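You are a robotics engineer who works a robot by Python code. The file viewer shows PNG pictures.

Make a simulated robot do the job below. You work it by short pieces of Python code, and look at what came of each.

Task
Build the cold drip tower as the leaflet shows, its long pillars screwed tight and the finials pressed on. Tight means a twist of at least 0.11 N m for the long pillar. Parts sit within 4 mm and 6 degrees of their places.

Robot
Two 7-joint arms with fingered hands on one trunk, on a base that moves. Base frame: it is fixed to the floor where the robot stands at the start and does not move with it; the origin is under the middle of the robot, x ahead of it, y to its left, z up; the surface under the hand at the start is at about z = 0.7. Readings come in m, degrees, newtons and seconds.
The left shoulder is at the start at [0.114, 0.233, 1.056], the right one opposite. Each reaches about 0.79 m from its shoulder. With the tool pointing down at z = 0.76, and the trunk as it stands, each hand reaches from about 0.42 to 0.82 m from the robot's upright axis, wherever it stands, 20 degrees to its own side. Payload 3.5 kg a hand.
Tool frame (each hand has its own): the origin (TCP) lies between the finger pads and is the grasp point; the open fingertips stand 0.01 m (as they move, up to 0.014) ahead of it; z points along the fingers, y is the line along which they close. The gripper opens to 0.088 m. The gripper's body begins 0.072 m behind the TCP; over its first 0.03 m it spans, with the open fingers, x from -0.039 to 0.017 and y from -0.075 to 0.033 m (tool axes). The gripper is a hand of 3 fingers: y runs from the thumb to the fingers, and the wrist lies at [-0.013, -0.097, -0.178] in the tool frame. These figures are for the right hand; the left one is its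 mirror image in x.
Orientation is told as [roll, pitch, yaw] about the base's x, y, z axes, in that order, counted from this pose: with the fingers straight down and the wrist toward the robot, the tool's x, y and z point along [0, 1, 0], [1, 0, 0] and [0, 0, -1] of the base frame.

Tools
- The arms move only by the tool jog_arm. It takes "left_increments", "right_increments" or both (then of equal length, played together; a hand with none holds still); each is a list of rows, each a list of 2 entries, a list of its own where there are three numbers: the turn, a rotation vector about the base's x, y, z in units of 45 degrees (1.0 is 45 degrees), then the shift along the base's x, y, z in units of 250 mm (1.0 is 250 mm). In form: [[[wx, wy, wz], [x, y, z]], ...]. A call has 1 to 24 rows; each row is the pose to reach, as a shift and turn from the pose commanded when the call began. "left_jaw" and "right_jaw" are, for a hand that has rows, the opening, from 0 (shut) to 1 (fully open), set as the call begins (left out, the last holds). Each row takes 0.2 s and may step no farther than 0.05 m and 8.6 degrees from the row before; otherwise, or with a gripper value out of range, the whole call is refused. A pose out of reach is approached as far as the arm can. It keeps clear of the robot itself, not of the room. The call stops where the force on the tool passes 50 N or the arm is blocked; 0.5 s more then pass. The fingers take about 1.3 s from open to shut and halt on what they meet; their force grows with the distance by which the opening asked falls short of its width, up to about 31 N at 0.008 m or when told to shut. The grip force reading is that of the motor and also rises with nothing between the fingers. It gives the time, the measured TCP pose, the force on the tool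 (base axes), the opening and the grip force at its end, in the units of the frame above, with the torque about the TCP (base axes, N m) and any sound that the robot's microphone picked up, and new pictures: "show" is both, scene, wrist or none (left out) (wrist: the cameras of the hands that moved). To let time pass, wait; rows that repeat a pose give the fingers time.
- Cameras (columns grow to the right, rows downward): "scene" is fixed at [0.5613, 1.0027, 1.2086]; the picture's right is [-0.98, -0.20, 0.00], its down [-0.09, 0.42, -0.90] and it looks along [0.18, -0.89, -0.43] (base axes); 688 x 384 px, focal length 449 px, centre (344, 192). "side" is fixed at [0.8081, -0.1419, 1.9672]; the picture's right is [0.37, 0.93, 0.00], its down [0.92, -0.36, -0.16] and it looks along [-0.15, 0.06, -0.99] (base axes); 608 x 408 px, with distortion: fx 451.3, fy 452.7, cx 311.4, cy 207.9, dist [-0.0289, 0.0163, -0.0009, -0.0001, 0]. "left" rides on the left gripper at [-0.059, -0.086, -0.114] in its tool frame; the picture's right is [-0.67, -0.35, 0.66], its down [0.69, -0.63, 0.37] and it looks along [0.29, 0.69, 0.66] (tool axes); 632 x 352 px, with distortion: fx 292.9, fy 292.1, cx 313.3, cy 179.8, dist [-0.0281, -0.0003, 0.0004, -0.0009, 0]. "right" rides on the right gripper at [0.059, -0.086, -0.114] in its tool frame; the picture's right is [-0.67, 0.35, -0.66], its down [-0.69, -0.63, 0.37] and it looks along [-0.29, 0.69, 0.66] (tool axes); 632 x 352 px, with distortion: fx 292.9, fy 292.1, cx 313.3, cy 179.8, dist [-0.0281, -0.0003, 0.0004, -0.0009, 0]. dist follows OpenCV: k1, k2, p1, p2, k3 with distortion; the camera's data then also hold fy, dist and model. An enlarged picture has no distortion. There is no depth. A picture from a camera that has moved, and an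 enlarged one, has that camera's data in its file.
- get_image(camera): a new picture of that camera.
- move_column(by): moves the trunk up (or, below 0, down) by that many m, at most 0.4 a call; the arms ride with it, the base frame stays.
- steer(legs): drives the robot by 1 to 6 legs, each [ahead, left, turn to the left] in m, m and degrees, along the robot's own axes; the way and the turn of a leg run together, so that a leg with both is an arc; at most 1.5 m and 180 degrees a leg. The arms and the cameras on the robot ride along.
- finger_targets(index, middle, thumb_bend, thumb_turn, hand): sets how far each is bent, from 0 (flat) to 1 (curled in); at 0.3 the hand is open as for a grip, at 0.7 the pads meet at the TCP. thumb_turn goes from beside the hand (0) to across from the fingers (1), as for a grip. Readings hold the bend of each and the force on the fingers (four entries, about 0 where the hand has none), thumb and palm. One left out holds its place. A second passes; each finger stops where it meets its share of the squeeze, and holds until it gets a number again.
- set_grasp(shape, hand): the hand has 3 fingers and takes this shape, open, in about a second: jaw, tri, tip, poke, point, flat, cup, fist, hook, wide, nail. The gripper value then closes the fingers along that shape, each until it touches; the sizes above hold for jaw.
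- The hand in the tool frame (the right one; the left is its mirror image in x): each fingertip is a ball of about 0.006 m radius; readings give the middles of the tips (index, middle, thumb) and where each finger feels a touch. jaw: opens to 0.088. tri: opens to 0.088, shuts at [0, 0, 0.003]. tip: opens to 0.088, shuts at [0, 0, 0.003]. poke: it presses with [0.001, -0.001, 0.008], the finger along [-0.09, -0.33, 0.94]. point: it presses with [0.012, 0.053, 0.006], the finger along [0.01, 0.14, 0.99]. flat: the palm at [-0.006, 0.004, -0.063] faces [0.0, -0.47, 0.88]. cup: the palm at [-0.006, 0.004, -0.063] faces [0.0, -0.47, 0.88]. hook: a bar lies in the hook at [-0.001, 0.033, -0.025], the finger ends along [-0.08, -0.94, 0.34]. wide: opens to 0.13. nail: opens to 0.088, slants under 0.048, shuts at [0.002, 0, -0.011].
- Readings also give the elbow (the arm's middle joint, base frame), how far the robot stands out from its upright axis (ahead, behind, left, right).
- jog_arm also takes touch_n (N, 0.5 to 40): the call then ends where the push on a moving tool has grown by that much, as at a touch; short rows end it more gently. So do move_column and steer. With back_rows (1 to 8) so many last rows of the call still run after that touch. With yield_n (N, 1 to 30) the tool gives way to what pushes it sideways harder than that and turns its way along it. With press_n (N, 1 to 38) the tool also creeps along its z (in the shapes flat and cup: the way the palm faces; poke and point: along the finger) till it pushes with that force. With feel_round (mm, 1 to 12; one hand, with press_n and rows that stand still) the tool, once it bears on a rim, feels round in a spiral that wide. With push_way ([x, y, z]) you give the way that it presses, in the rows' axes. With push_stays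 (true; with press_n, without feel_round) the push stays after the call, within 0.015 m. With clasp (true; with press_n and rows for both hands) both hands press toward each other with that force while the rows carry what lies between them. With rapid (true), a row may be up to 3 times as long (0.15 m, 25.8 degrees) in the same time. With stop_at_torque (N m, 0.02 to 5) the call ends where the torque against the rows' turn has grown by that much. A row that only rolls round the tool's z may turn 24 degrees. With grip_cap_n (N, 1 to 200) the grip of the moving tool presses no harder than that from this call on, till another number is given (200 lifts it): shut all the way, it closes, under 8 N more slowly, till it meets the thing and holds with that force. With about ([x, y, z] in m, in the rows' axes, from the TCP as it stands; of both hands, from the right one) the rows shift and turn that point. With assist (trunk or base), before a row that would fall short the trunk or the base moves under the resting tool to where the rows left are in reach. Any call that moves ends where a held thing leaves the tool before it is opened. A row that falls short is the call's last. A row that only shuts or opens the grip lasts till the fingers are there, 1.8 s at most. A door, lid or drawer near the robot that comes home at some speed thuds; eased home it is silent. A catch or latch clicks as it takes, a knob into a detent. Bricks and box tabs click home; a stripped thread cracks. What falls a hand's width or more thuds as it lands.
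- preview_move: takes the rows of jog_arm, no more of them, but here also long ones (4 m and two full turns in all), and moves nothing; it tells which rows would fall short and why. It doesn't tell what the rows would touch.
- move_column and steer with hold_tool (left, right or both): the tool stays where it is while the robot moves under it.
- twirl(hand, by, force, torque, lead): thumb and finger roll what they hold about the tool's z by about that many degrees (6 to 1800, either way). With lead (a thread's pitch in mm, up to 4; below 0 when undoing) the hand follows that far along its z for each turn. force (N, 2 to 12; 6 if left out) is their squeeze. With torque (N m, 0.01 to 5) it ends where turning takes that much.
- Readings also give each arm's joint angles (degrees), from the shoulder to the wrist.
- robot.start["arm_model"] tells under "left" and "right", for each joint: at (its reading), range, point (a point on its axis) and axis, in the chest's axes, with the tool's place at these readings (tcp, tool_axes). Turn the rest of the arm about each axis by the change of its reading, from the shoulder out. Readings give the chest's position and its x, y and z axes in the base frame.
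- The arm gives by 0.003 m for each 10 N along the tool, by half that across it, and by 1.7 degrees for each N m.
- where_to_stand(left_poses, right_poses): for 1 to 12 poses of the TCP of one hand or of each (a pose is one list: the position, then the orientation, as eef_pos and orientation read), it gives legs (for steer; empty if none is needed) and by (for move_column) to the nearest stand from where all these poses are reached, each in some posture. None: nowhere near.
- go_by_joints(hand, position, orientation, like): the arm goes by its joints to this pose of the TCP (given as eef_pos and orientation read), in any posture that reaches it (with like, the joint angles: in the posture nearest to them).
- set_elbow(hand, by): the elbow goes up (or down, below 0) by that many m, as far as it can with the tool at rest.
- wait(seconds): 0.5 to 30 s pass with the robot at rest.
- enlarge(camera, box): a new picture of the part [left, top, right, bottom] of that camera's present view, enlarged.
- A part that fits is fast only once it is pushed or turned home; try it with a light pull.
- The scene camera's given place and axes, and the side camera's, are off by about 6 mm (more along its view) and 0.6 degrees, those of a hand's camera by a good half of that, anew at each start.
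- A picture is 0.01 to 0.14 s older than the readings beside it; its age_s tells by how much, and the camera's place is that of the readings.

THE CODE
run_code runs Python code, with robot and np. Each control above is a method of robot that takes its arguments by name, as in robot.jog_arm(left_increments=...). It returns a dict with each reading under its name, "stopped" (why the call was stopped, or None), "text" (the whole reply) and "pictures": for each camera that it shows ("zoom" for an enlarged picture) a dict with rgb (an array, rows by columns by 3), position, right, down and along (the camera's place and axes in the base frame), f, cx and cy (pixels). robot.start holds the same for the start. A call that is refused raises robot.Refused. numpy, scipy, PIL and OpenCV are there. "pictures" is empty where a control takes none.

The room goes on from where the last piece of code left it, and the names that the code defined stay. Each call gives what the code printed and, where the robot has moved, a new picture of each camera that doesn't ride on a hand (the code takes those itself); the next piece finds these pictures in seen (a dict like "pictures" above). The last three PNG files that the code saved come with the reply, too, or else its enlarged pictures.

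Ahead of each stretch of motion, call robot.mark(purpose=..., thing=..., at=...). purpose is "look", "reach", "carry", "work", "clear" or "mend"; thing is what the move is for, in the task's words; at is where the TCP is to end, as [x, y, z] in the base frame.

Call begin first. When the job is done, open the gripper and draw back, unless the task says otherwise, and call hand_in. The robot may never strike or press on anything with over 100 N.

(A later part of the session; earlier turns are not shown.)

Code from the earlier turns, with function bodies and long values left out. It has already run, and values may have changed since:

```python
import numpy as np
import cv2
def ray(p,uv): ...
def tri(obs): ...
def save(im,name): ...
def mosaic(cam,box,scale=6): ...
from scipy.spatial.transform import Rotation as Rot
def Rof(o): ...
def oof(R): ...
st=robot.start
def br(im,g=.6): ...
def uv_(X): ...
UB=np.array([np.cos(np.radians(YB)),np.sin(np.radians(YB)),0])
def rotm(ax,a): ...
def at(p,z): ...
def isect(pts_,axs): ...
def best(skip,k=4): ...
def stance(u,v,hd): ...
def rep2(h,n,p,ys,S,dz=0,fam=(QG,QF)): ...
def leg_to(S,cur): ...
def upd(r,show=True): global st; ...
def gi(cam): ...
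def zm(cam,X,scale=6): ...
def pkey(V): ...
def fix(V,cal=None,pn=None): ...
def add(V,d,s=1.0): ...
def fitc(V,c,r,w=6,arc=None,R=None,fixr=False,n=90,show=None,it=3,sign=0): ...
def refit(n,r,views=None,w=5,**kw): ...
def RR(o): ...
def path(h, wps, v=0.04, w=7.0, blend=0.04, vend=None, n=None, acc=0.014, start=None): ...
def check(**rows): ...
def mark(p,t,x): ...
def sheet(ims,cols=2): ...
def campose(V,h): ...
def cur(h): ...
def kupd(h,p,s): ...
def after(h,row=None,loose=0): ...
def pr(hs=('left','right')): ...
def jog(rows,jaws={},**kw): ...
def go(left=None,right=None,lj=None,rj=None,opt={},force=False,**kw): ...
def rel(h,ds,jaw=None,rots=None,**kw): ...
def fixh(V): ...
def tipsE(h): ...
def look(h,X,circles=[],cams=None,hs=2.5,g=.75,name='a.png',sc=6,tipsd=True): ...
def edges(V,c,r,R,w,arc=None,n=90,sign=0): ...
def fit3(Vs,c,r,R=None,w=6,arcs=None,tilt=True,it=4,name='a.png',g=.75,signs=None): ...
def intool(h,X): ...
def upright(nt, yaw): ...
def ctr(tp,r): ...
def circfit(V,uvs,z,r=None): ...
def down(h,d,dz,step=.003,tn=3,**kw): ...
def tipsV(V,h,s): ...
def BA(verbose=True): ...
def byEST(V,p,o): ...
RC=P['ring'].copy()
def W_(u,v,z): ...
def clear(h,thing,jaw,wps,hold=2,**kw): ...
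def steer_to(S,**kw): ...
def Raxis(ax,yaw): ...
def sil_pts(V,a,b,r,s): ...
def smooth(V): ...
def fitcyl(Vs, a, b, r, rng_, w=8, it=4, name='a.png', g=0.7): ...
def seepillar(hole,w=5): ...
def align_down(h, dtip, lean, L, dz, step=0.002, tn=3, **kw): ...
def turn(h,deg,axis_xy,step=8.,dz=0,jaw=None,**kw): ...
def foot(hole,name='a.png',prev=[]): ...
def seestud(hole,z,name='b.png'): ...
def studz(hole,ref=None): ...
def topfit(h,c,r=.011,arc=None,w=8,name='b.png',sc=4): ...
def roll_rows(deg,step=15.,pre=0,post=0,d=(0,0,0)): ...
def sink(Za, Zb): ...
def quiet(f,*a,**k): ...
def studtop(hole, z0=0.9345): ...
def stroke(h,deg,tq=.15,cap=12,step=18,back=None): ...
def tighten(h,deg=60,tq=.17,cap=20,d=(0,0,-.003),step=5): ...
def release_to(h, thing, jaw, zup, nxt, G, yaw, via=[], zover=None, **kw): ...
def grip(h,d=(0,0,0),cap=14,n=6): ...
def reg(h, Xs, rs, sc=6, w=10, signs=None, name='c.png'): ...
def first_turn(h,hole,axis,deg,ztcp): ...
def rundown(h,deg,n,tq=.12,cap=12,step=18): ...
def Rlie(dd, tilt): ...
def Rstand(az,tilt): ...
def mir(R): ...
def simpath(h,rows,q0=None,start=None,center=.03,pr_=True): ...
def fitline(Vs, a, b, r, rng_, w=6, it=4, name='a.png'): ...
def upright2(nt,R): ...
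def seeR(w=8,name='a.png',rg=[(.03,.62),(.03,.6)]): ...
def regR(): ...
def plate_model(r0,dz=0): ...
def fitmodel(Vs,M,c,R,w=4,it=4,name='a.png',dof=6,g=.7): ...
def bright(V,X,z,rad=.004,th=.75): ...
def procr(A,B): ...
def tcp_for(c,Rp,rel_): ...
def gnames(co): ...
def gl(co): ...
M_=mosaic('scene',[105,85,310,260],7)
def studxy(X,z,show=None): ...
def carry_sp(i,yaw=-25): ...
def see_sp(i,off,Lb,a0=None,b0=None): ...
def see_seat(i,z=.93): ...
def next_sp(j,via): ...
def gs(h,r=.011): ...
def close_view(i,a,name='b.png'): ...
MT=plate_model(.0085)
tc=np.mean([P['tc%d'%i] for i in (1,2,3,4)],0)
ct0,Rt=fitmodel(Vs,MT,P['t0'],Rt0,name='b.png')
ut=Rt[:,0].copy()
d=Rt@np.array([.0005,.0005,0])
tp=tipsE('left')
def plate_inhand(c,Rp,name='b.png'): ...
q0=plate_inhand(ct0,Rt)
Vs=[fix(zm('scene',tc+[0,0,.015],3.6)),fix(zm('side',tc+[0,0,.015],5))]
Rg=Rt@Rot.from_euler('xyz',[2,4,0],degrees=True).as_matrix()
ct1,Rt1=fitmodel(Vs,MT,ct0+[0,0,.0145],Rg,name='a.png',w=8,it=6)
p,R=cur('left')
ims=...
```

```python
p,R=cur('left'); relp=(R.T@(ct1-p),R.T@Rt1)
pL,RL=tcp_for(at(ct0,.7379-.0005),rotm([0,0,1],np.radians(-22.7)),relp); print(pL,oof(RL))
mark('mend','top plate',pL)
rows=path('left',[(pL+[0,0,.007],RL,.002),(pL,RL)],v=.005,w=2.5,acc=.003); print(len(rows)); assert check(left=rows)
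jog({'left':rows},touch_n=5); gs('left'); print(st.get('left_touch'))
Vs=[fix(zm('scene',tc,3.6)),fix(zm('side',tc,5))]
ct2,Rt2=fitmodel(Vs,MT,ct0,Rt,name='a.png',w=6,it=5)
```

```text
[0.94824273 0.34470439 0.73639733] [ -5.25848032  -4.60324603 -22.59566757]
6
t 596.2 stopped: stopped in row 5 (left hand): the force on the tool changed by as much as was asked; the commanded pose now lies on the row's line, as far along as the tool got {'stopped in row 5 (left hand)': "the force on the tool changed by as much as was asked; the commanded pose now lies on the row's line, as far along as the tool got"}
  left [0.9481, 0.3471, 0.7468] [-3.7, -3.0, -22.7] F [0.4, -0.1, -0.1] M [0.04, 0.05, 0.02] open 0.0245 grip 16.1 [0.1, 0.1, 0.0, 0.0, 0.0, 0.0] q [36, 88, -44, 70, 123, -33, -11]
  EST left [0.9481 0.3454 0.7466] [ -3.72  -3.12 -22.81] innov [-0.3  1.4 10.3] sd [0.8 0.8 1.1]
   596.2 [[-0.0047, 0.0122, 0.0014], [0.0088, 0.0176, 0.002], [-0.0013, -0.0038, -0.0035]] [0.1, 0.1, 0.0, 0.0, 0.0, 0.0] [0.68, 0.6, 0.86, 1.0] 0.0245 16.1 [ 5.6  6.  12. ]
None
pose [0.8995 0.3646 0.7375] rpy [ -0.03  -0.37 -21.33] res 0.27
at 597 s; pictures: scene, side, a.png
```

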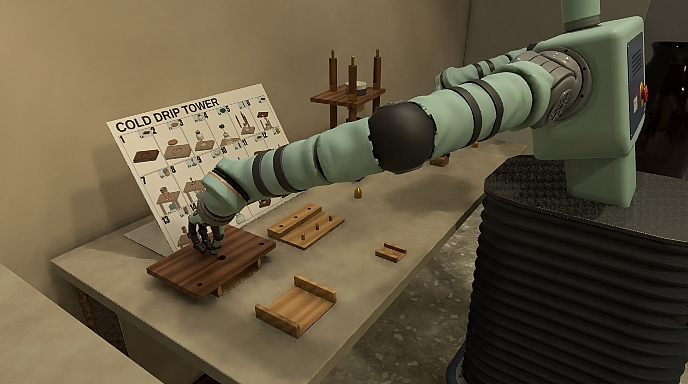

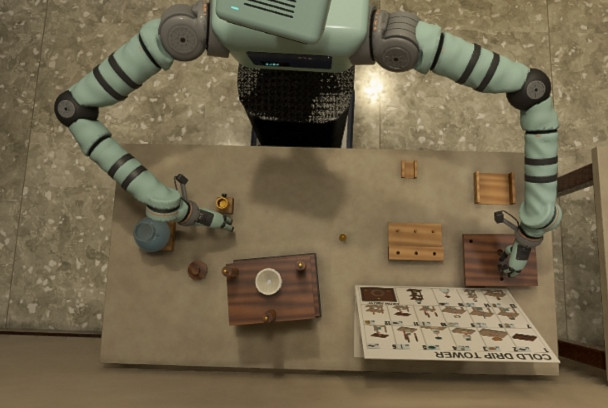

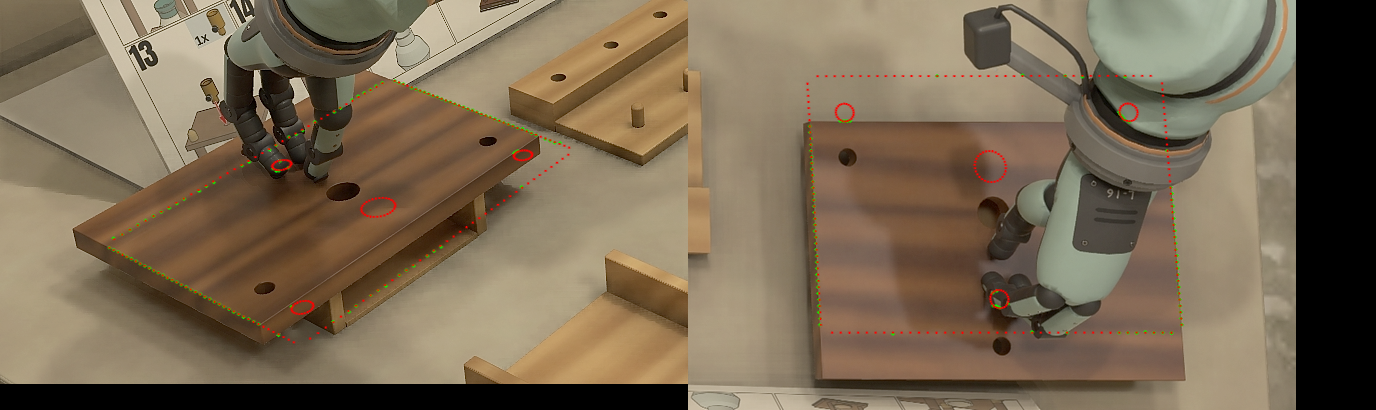

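```python
tc2=tc+ut*.023
Vs=[fix(zm('scene',tc2,3.6)),fix(zm('side',tc2,5))]
ct2,Rt2=fitmodel(Vs,MT,ct0+ut*.0235,rotm([0,0,1],np.radians(-23.7)),name='a.png',w=7,it=6); print(uv_(ct2),uv_(ct0))
M2=mosaic('scene',[105,85,310,260],3); M1=cv2.resize(M_['rgb'],M2['rgb'].shape[1::-1],interpolation=cv2.INTER_AREA)
save(np.hstack([M2['rgb'],np.dstack([M1[...,0],M2['rgb'][...,1],M2['rgb'][...,2]])]),'b.png')
S_=fix(gi('side')); C_=fix(gi('scene'))
for a_,b_ in (((355,286),(310,190)),((364,358),(260,84)),((558,361),(106,123)),((510,288),(195,262))):
    X=tri([S_,C_],[a_,b_]) if False else None
    d1=ray(S_,a_); d2=ray(C_,b_); o1=np.array(S_['position']); o2=np.array(C_['position']); t=np.linalg.lstsq(np.c_[d1,-d2],o2-o1,rcond=None)[0]; X=(o1+t[0]*d1+o2+t[1]*d2)/2; print(uv_(X),np.linalg.norm(o1+t[0]*d1-o2-t[1]*d2).round(4))
```

```text
pose [0.923  0.3555 0.7379] rpy [  0.05   0.06 -21.56] res 0.25
[0.7125 0.686  0.7379] [0.6897 0.6861 0.7379]
[0.8114 0.2954 0.6997] 0.0032
[0.962  0.2947 0.9634] 0.0022
[0.9592 0.7123 0.9636] 0.004
[0.7957 0.7068 0.7112] 0.0356
at 597 s; pictures: a.png, b.png
```

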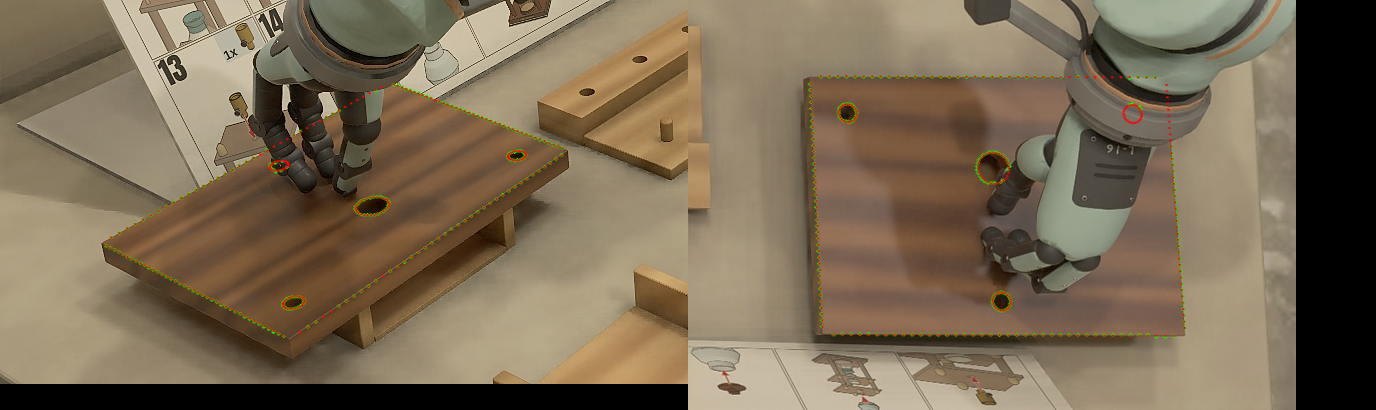

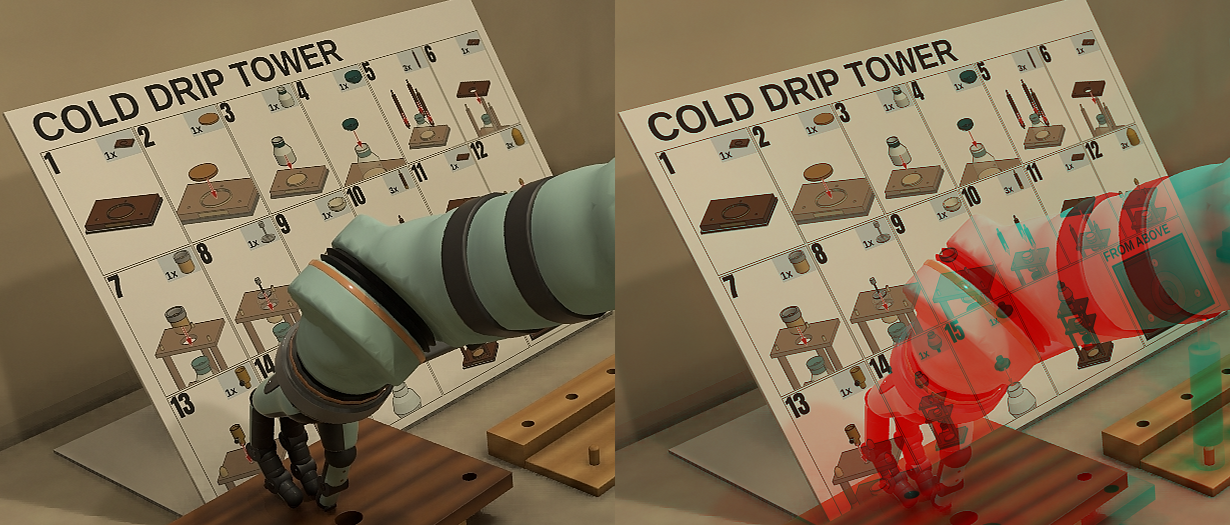

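```python
ut=Rt2[:,0].copy(); ut[2]=0; ut/=np.linalg.norm(ut); vt=np.array([-ut[1],ut[0],0]); Rt2=np.c_[ut,vt,[0,0,1]]
Rg=rotm(vt,np.radians(-1.8))@Rof([0,0,-21.56]); print(Rg[:,1])
th=np.array([0,-.0492,.0015])
Hv=at(ct2+ut*.001,.7379+.0135)-Rg@th; print(Hv)
p,R=cur('left'); mark('mend','top plate',at(Hv,.7355))
go(left=[(at(p,.760),None,.005),(at(Hv,.760),Rg,.004),(Hv,Rg)],lj=.97,opt={'v':.009,'acc':.008,'w':3}); gs('left')
tp=tipsE('left'); print((np.array(tp)-ct2)@Rt2*1e3)
q=plate_inhand(ct2,Rt2)
Vs=look('left',at(ct2,.745),circles=[(ct2,.00865)],sc=14,hs=4)
```

```text
[ 0.92957433 -0.36729406  0.03141076]
[0.96957816 0.33707505 0.75444467]
rows 6 t 598.3 stopped: None {}
  left [0.9698, 0.3381, 0.7544] [0.3, -1.7, -21.5] F [0.7, 0.5, -0.6] M [-0.04, 0.03, -0.03] open 0.0815 grip 0.0 [0.0, 0.0, 0.0, 0.0, 0.0, 0.0] q [44, 86, -49, 68, 112, -36, 0]
  EST left [0.9698 0.3372 0.7542] [  0.22  -1.62 -21.59] innov [ 0.7  0.3 -0.5] sd [0.7 0.7 0.8]
   598.3 [[-0.0046, 0.0481, 0.0031], [0.0093, 0.0494, 0.0033], [0.0002, -0.0496, 0.0016]] [0.0, 0.0, 0.0, 0.0, 0.0, 0.0] [0.31, 0.31, 0.34, 0.98] 0.0815 0.0 [ 6.9 -0.3 49.8]
[[98.4961838  -4.44188486 14.54167012]
 [99.8088454   9.45792238 14.43086259]
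 [ 0.79551195  0.41569359 13.29160926]]
pose [0.9244 0.3544 0.7393] rpy [  0.14   0.63 -21.66] res 0.23
  in hand t 598.3 [ -0.79 -49.    13.5 ] rear edge z [-0.91 40.93 17.04] right edge z [-98.36   0.84  15.33]
at 598 s; pictures: scene, side, b.png, a.png
```

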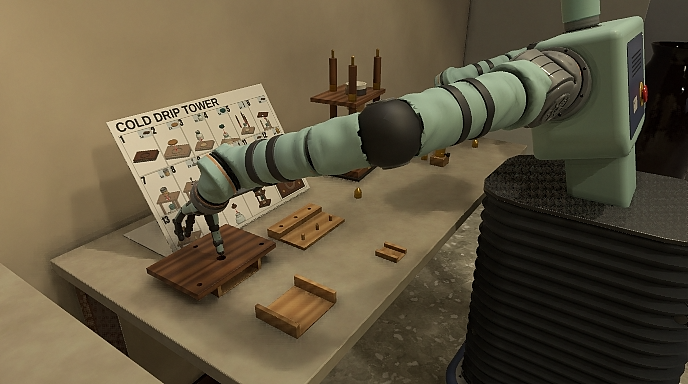

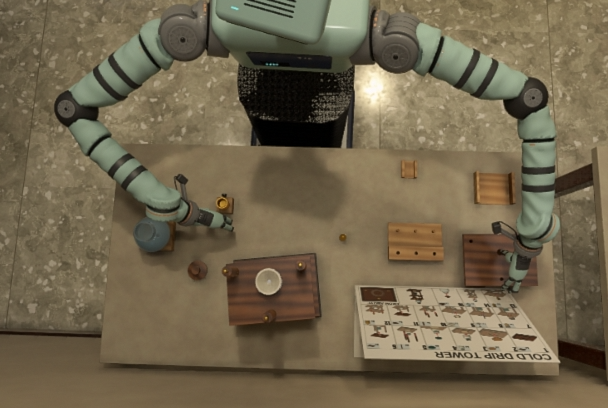

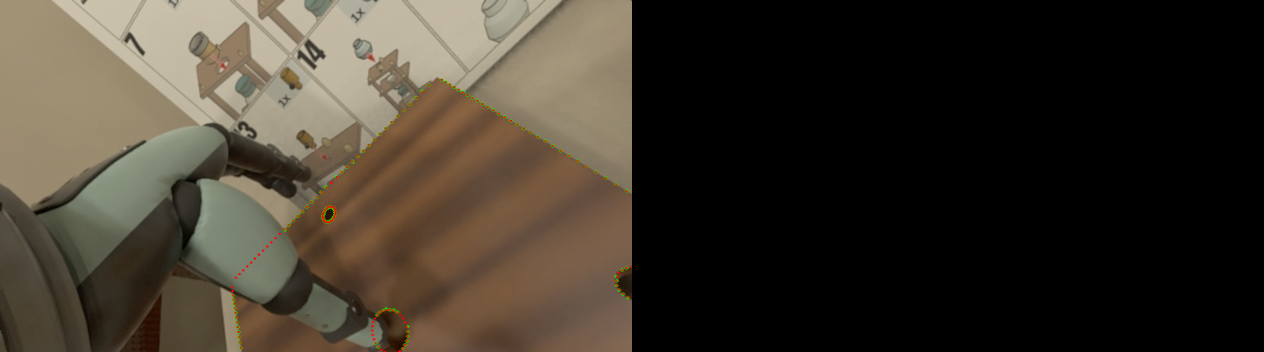

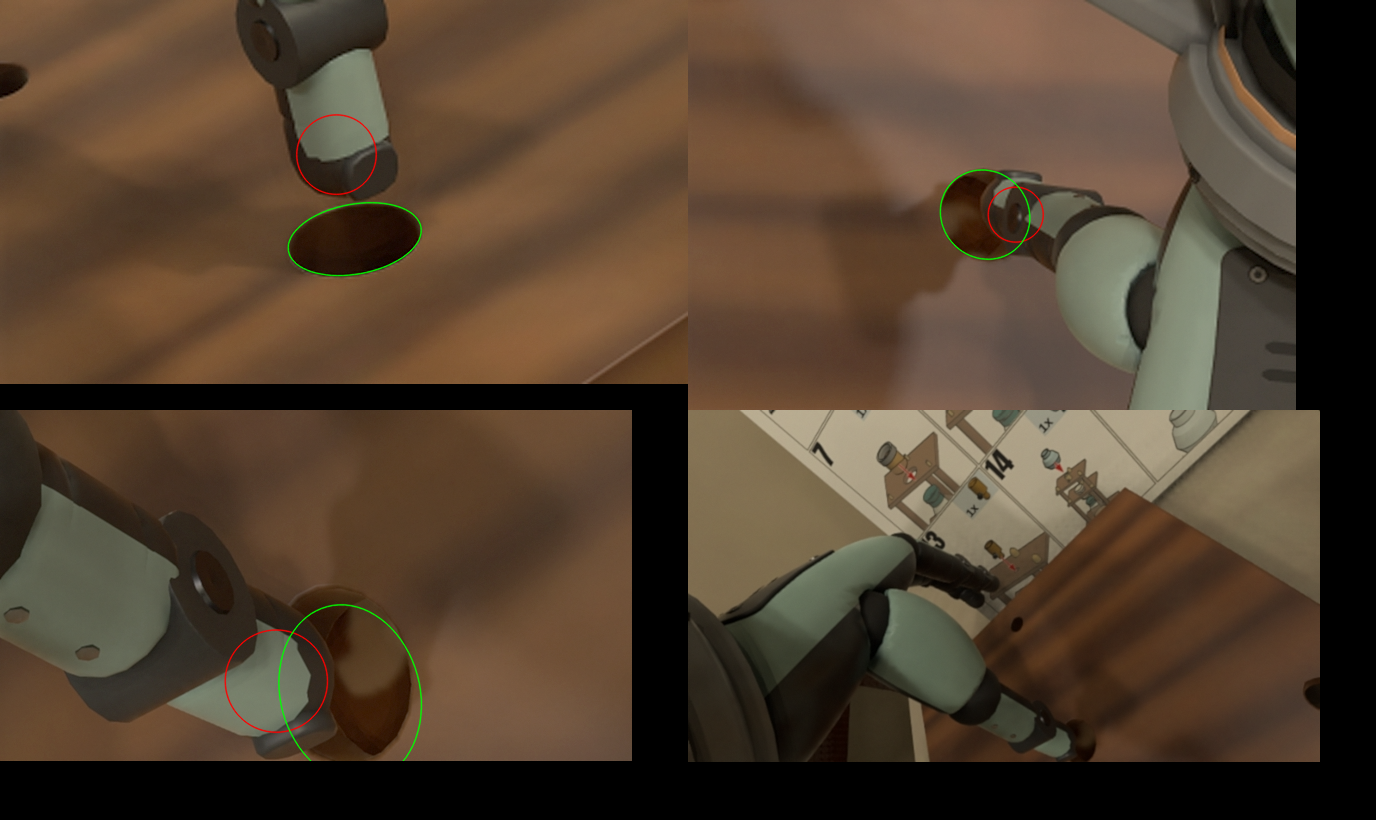

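```python
p,R=cur('left'); d=Rt2@np.array([.0003,-.0005,0]); mark('reach','top plate',at(p+d,.7352))
down('left',d[:2],.019,step=.0027,tn=3); gs('left'); print(st.get('left_touch'))
tp=tipsE('left'); print((np.array(tp)-ct2)@Rt2*1e3)
q=plate_inhand(ct2,Rt2)
ims=[br(zm('scene',ct2+ut*.09,14)['rgb'],.6),br(zm('scene',ct2,14)['rgb'],.6),br(zm('left',ct2+ut*.09,5)['rgb'],.6),br(zm('left',ct2,4)['rgb'],.6)]
save(sheet(ims),'c.png')
```

```text
t 600.4 stopped: None {}
  left [0.969, 0.3377, 0.7353] [0.3, -1.7, -21.5] F [0.5, 0.3, 0.5] M [-0.01, -0.01, 0.01] open 0.0815 grip 0.1 [0.0, 0.1, 0.0, 0.0, 0.1, 0.0] q [44, 84, -49, 66, 111, -34, -2]
  EST left [0.9699 0.3367 0.7352] [  0.22  -1.69 -21.52] innov [-0.   0.2 -0. ] sd [0.6 0.6 0.7]
   600.4 [[-0.0046, 0.0481, 0.0031], [0.0093, 0.0494, 0.0033], [0.0002, -0.0496, 0.0016]] [0.0, 0.1, 0.0, 0.0, 0.1, 0.0] [0.31, 0.31, 0.34, 0.98] 0.0815 0.1 [ 6.9 -0.3 49.8]
None
[[ 9.87741569e+01 -4.82095818e+00 -4.41878823e+00]
 [ 1.00069495e+02  9.08049158e+00 -4.52738868e+00]
 [ 1.06892347e+00 -8.59333420e-02 -5.77779814e+00]]
pose [0.9244 0.355  0.7392] rpy [  0.16   0.6  -21.59] res 0.24
  in hand t 600.4 [  0.38 -48.89  -5.49] rear edge z [ 0.26 41.04 -1.9 ] right edge z [-97.18   0.95  -3.6 ]
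at 600 s; pictures: scene, side, b.png, c.png
```

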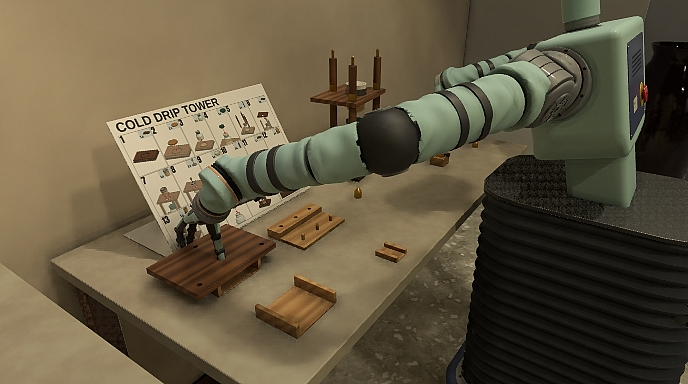

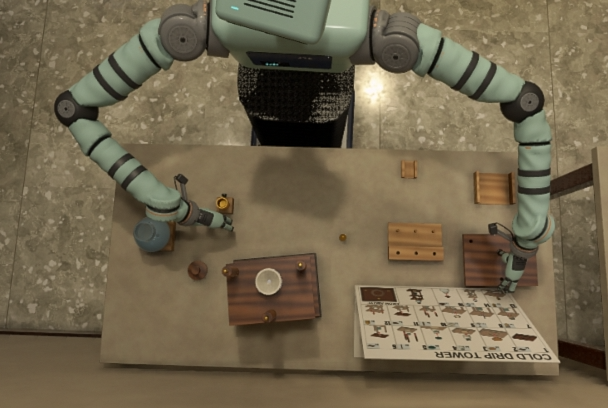

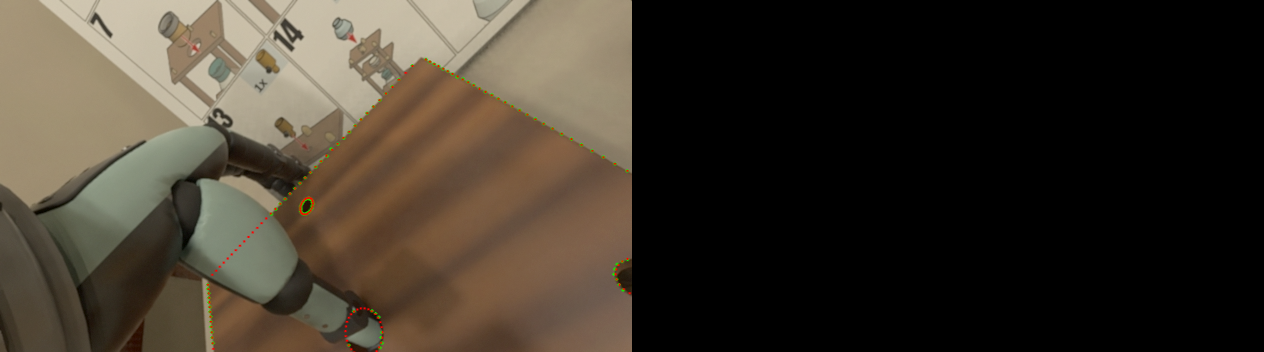

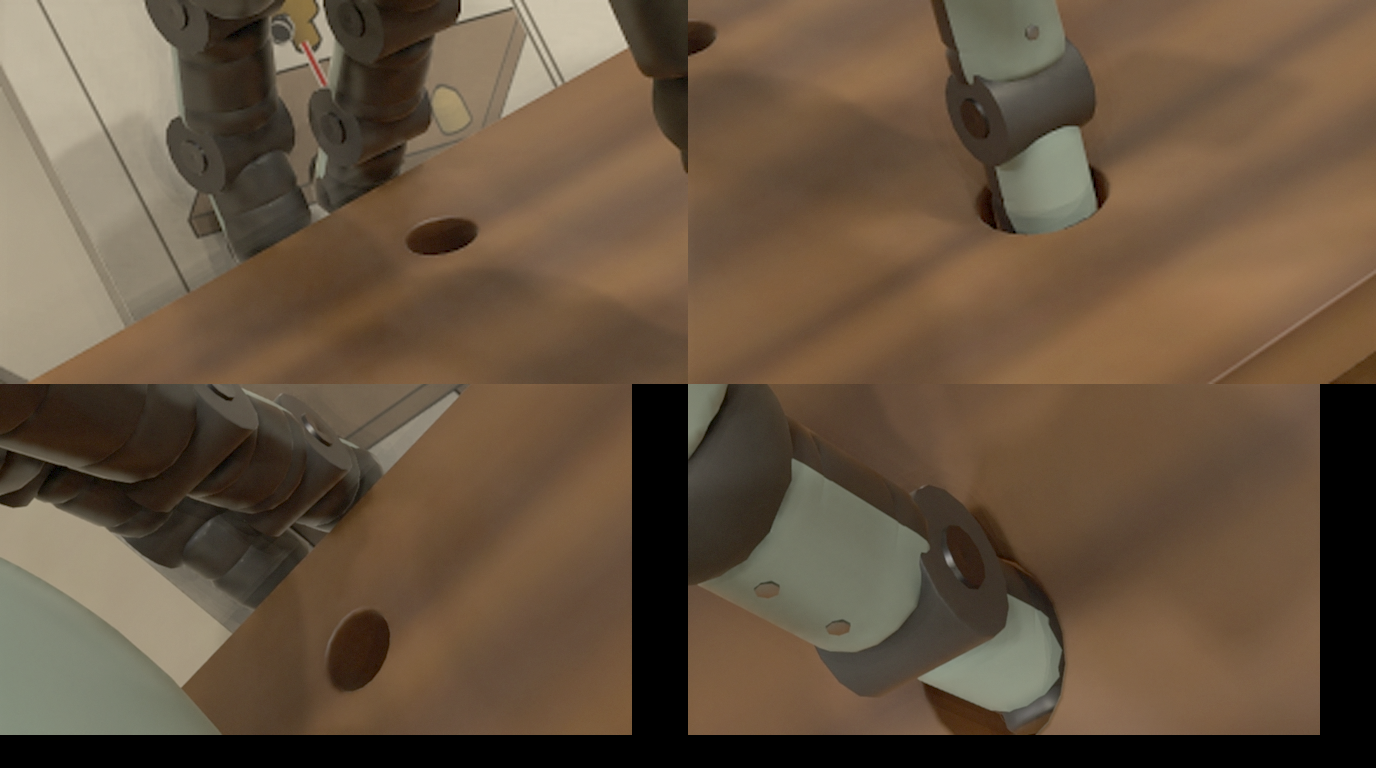

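```python
p,R=cur('left'); X=p+R@th; Q=rotm(vt,np.radians(1.0)); pn=X+Q@(p-X)
rel('left',[pn-p]*2,rots=[vt*1.0]*2,grip_cap_n=16)
upd(robot.finger_targets(index=.46,middle=.46,thumb_bend=.37,hand='left'),False); pr(['left']); gs('left'); after('left')
q=plate_inhand(ct2-ut*.004,Rt2)
ims=[br(zm('scene',ct2+ut*.09,14)['rgb'],.6),br(zm('scene',ct2,14)['rgb'],.6),br(zm('left',ct2+ut*.09,5)['rgb'],.6),br(zm('left',ct2,4)['rgb'],.6)]
save(sheet(ims),'c.png')
```

```text
t 600.8 stopped: None {}
  left [0.9703, 0.3373, 0.7339] [0.4, -0.9, -21.4] F [0.9, -0.4, 0.3] M [-0.02, 0.01, -0.02] open 0.0815 grip 0.0 [0.2, 0.1, 0.0, 0.0, 0.1, 0.0] q [44, 84, -49, 65, 111, -36, -1]
  EST left [0.9701 0.3366 0.7343] [  0.31  -0.96 -21.47] innov [ 0.4 -0.3  0.1] sd [0.5 0.5 0.6]
t 602.1 stopped: None {'left_mean force': [0.48, 0.22, 0.18], 'left_touch': [None, [0.0088, 0.0402, 0.0038], [-0.0026, -0.0408, -0.003]], 'right_mean force': [-0.17, -0.03, -0.03]}
  left [0.9701, 0.3369, 0.7342] [0.1, -0.6, -21.4] F [-0.1, 0.8, -0.5] M [-0.04, -0.01, 0.0] open 0.0792 grip 8.1 [0.2, 7.6, 0.1, 0.0, 8.0, 0.0] q [44, 83, -49, 65, 111, -36, -1]
   602.1 [[-0.0061, 0.0472, 0.0026], [0.0089, 0.0432, 0.0043], [-0.0019, -0.0463, 0.002]] [0.2, 7.6, 0.1, 0.0, 8.0, 0.0] [0.3, 0.36, 0.37, 0.96] 0.0792 8.1 [-10.6   0.2  47.3]
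  EST left [0.9701 0.3365 0.7342] [  0.07  -0.64 -21.51] innov [ 0.3 -0.3 -0.6] sd [0.5 0.5 0.5]
pose [0.919  0.3552 0.7407] rpy [ -1.51   0.66 -19.02] res 0.16
  in hand t 602.1 [ -1.33 -54.39  -7.07] rear edge z [ 2.58 35.51 -5.03] right edge z [-96.53  -0.15  -8.58]
at 602 s; pictures: scene, side, b.png, c.png
```

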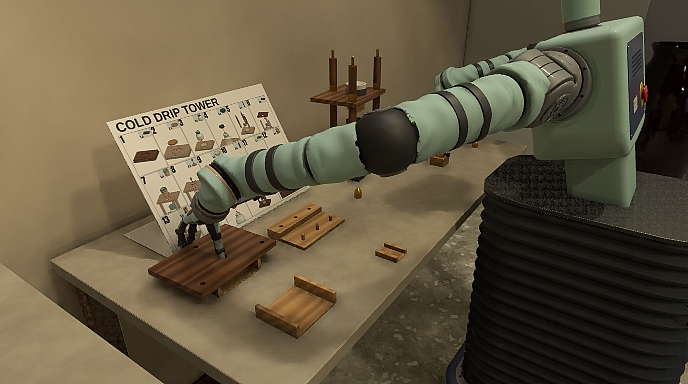

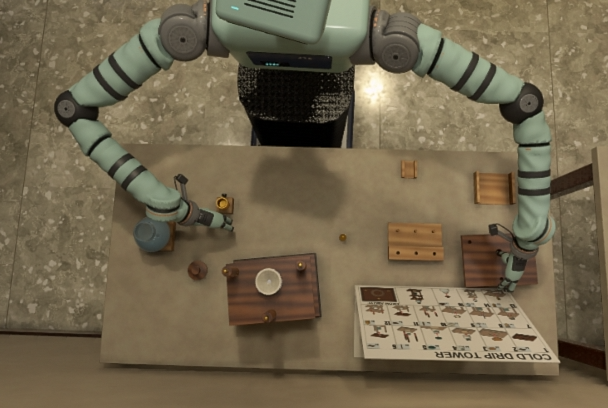

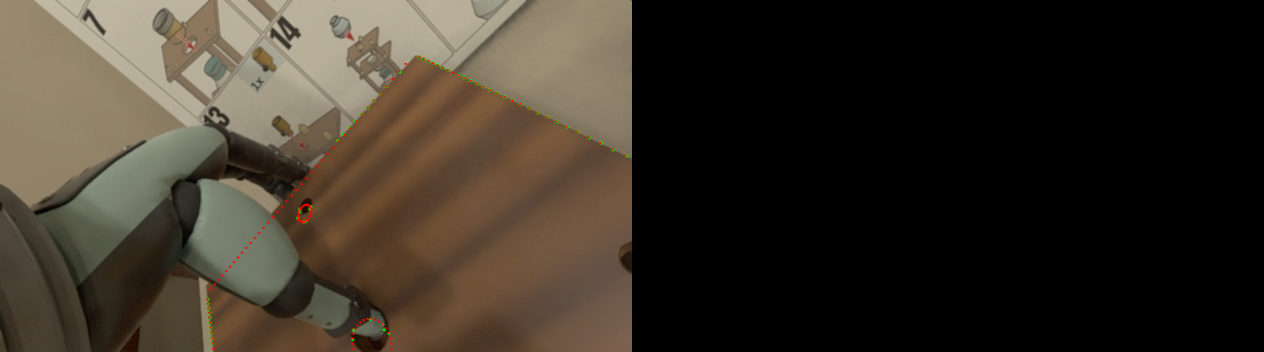

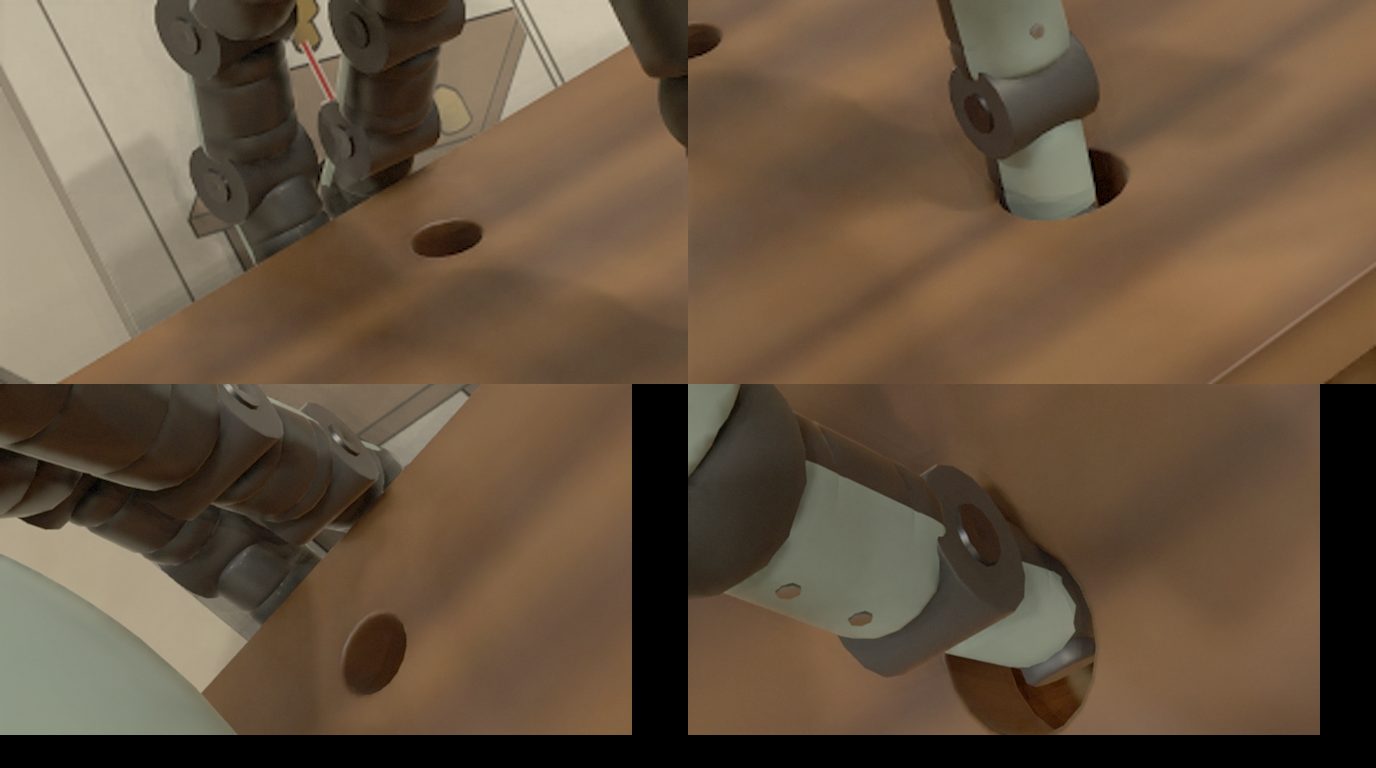

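```python
upd(robot.finger_targets(index=.46,hand='left'),False); pr(['left']); gs('left'); after('left')
Vs=[fix(zm('scene',tc2,3.6)),fix(zm('side',tc2,5))]
ct3,Rt3=fitmodel(Vs,MT,ct2-ut*.003,Rt2,name='a.png',w=8,it=6)
q=plate_inhand(ct3+[.0014,-.0006,.0013],Rt3)
ims=[br(zm('scene',ct2+ut*.09,14)['rgb'],.6),br(zm('scene',ct2,14)['rgb'],.6),br(zm('left',ct2+ut*.09,5)['rgb'],.6),br(zm('left',ct2,4)['rgb'],.6)]
save(sheet(ims),'c.png')
```

```text
t 603.3 stopped: None {'left_mean force': [0.14, 0.15, 0.6], 'left_touch': [None, [0.0094, 0.039, 0.0041], [-0.0011, -0.0426, -0.0029]], 'right_mean force': [-0.06, -0.23, 0.07]}
  left [0.9701, 0.3368, 0.7337] [0.1, -0.6, -21.4] F [-0.1, 0.2, 0.6] M [0.01, -0.05, 0.0] open 0.0802 grip 6.1 [0.0, 6.5, 0.0, 0.1, 5.7, 0.0] q [44, 83, -49, 65, 111, -36, -1]
   603.3 [[-0.0055, 0.0475, 0.0036], [0.0089, 0.0432, 0.0043], [-0.0012, -0.0466, 0.0024]] [0.0, 6.5, 0.0, 0.1, 5.7, 0.0] [0.31, 0.36, 0.35, 0.97] 0.0802 6.1 [-11.8   0.1  47.9]
  EST left [0.9701 0.3364 0.7341] [  0.08  -0.64 -21.5 ] innov [ 0.2 -0.5 -0.6] sd [0.4 0.4 0.5]
pose [0.9211 0.3532 0.7379] rpy [  0.02   0.12 -19.93] res 0.25
pose [0.9232 0.353  0.7385] rpy [  0.18   0.61 -19.91] res 0.22
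  in hand t 603.3 [ -1.74 -49.74  -4.95] rear edge z [ 0.74 40.2  -2.99] right edge z [-97.82   2.92  -3.66]
at 603 s; pictures: scene, side, a.png, b.png, c.png
```

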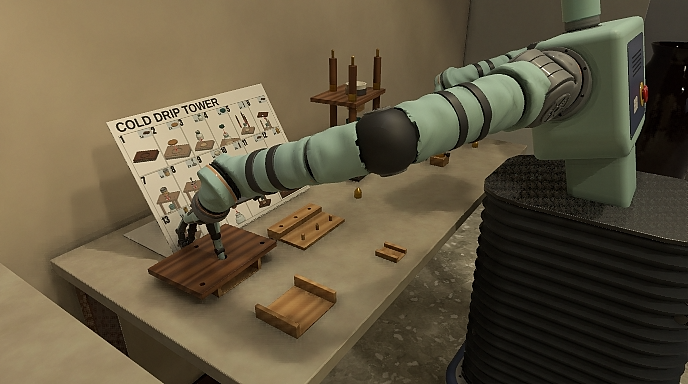

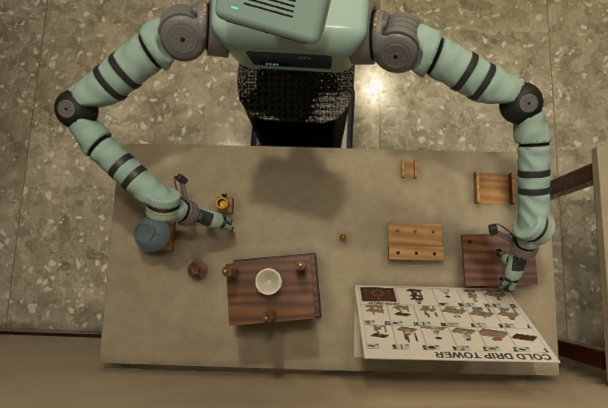

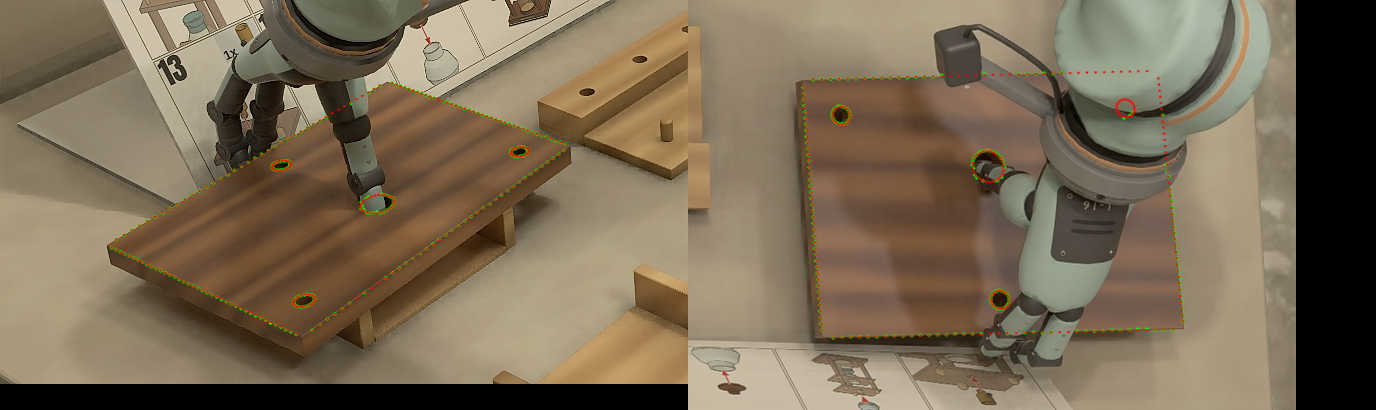

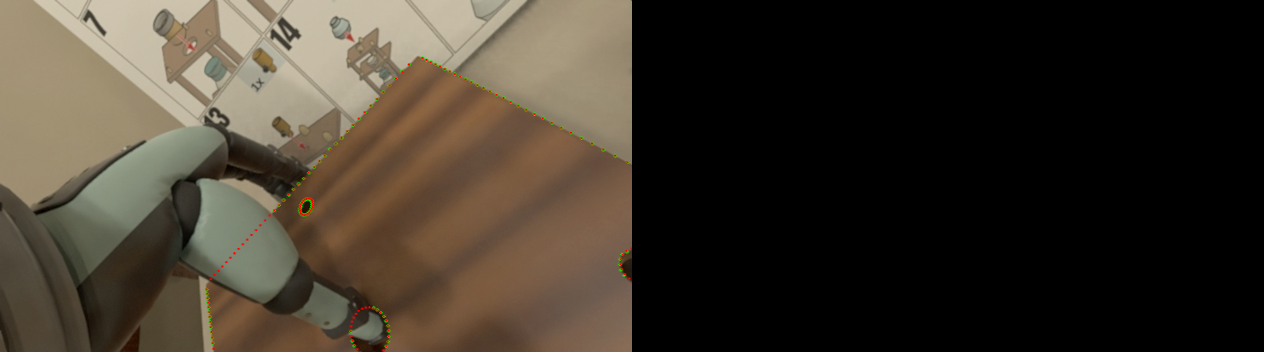

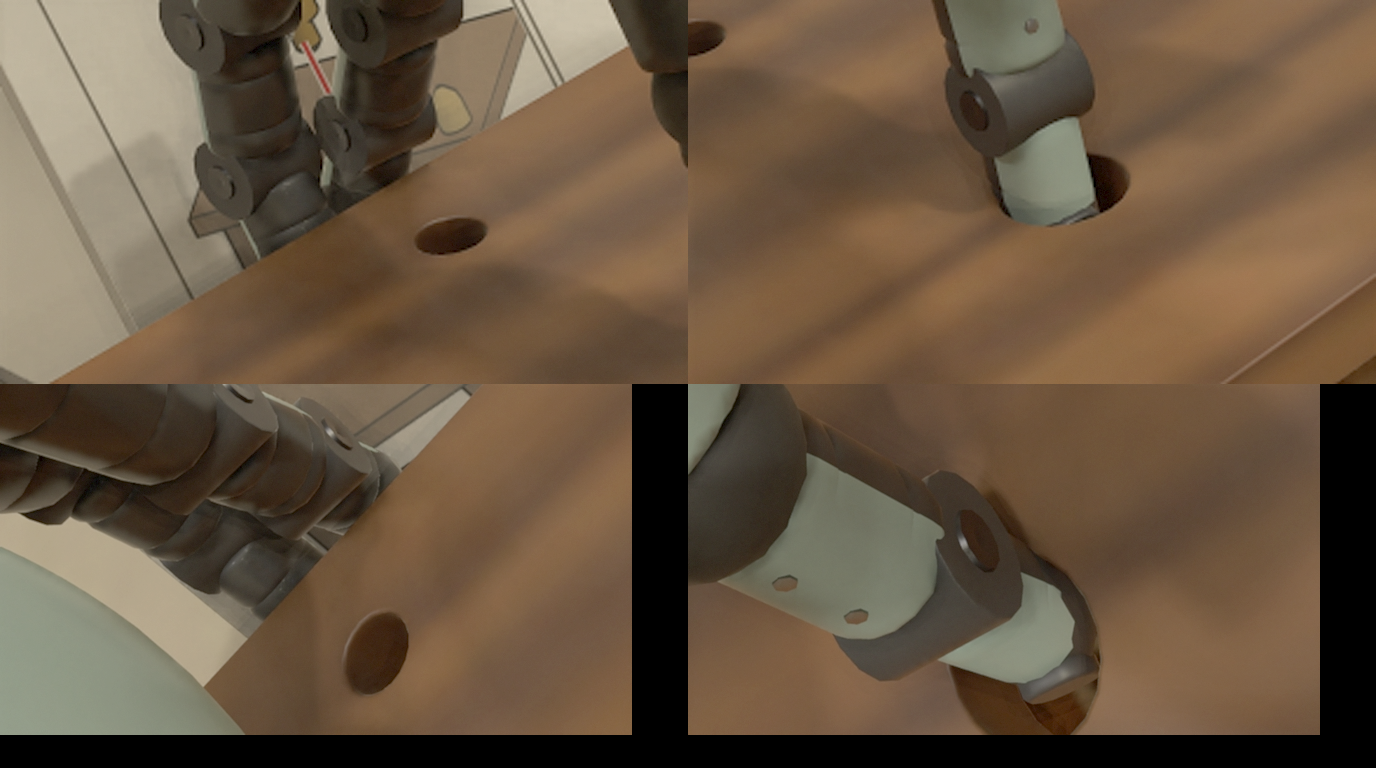

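```python
quiet(rel,'left',[[0,0,0]],grip_cap_n=26)
upd(robot.finger_targets(middle=.46,thumb_bend=.385,index=.305,hand='left'),False); pr(['left']); gs('left')
q0=plate_inhand(ct3+[.0014,-.0006,.001],Rt3)
```

```text
t 604.8 stopped: None {'left_mean force': [0.14, -0.21, 0.21], 'left_touch': [None, [0.01, 0.0391, 0.0029], [0.0, -0.0421, -0.0047]], 'right_mean force': [0.17, 0.01, 0.31]}
  left [0.9703, 0.3368, 0.7335] [0.1, -0.6, -21.4] F [1.4, -0.4, -0.1] M [-0.03, -0.03, 0.0] open 0.084 grip 7.7 [0.0, 7.6, 0.0, 0.1, 7.2, 0.0] q [44, 83, -49, 65, 111, -36, -1]
   604.8 [[-0.0058, 0.052, 0.0021], [0.01, 0.0433, 0.0036], [-0.0014, -0.0471, 0.0012]] [0.0, 7.6, 0.0, 0.1, 7.2, 0.0] [0.27, 0.37, 0.36, 0.97] 0.084 7.7 [-23.3   1.6  53.4]
pose [0.9228 0.3529 0.7386] rpy [  0.24   0.44 -19.31] res 0.22
  in hand t 604.8 [ -2.   -50.09  -5.2 ] rear edge z [ 1.45 39.83 -3.51] right edge z [-97.51   3.59  -3.94]
at 605 s; pictures: scene, side, b.png
```

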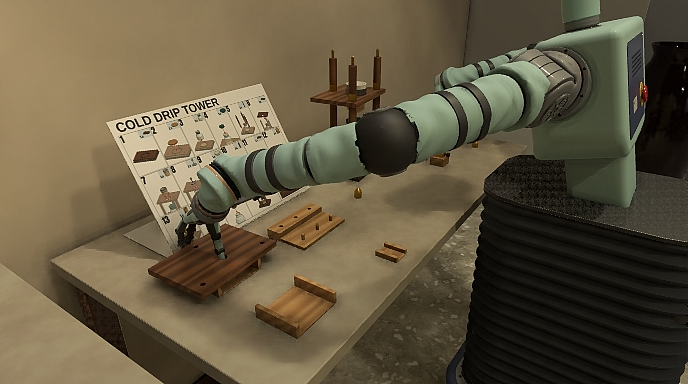

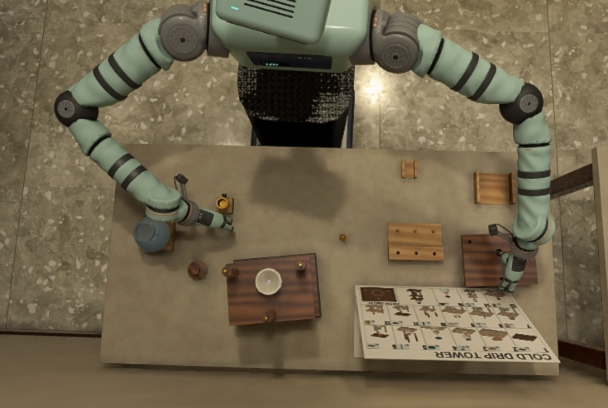

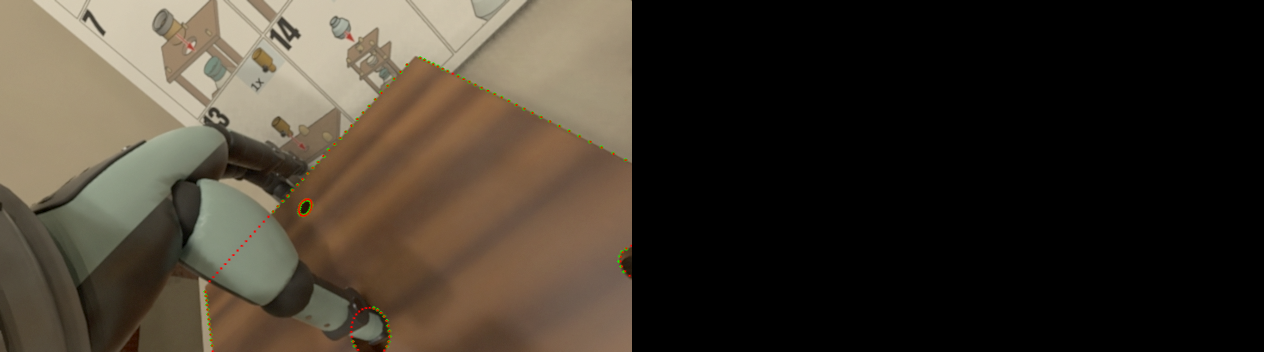

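```python
upd(robot.finger_targets(middle=.47,thumb_bend=.45,hand='left'),False); pr(['left']); gs('left')
q0=plate_inhand(ct3+[.0014,-.0006,.001],rotm([0,0,1],np.radians(-19.3)))
```

```text
t 605.7 stopped: None {'left_mean force': [-0.24, -0.17, 0.29], 'left_touch': [[-0.0069, 0.0429, -0.0022], [0.0098, 0.0423, 0.0037], [-0.0044, -0.0385, 0.0021]], 'right_mean force': [0.09, -0.06, 0.05]}
  left [0.9702, 0.3369, 0.7327] [0.0, -0.6, -21.4] F [1.0, 1.4, -1.0] M [0.01, -0.05, 0.02] open 0.0767 grip 15.6 [3.5, 12.0, 0.1, 0.1, 15.0, 0.0] q [44, 83, -49, 65, 111, -36, -1]
   605.7 [[-0.005, 0.0505, 0.0017], [0.0102, 0.0447, 0.0035], [-0.0043, -0.0415, 0.0016]] [3.5, 12.0, 0.1, 0.1, 15.0, 0.0] [0.29, 0.34, 0.42, 0.96] 0.0767 15.6 [-13.9   4.4  46.9]
pose [0.925  0.3491 0.7394] rpy [  0.18   0.89 -17.08] res 0.25
  in hand t 605.7 [ -4.75 -46.63  -5.98] rear edge z [ 2.2  43.07 -3.58] right edge z [-98.1   10.73  -4.38]
at 606 s; pictures: scene, side, b.png
```

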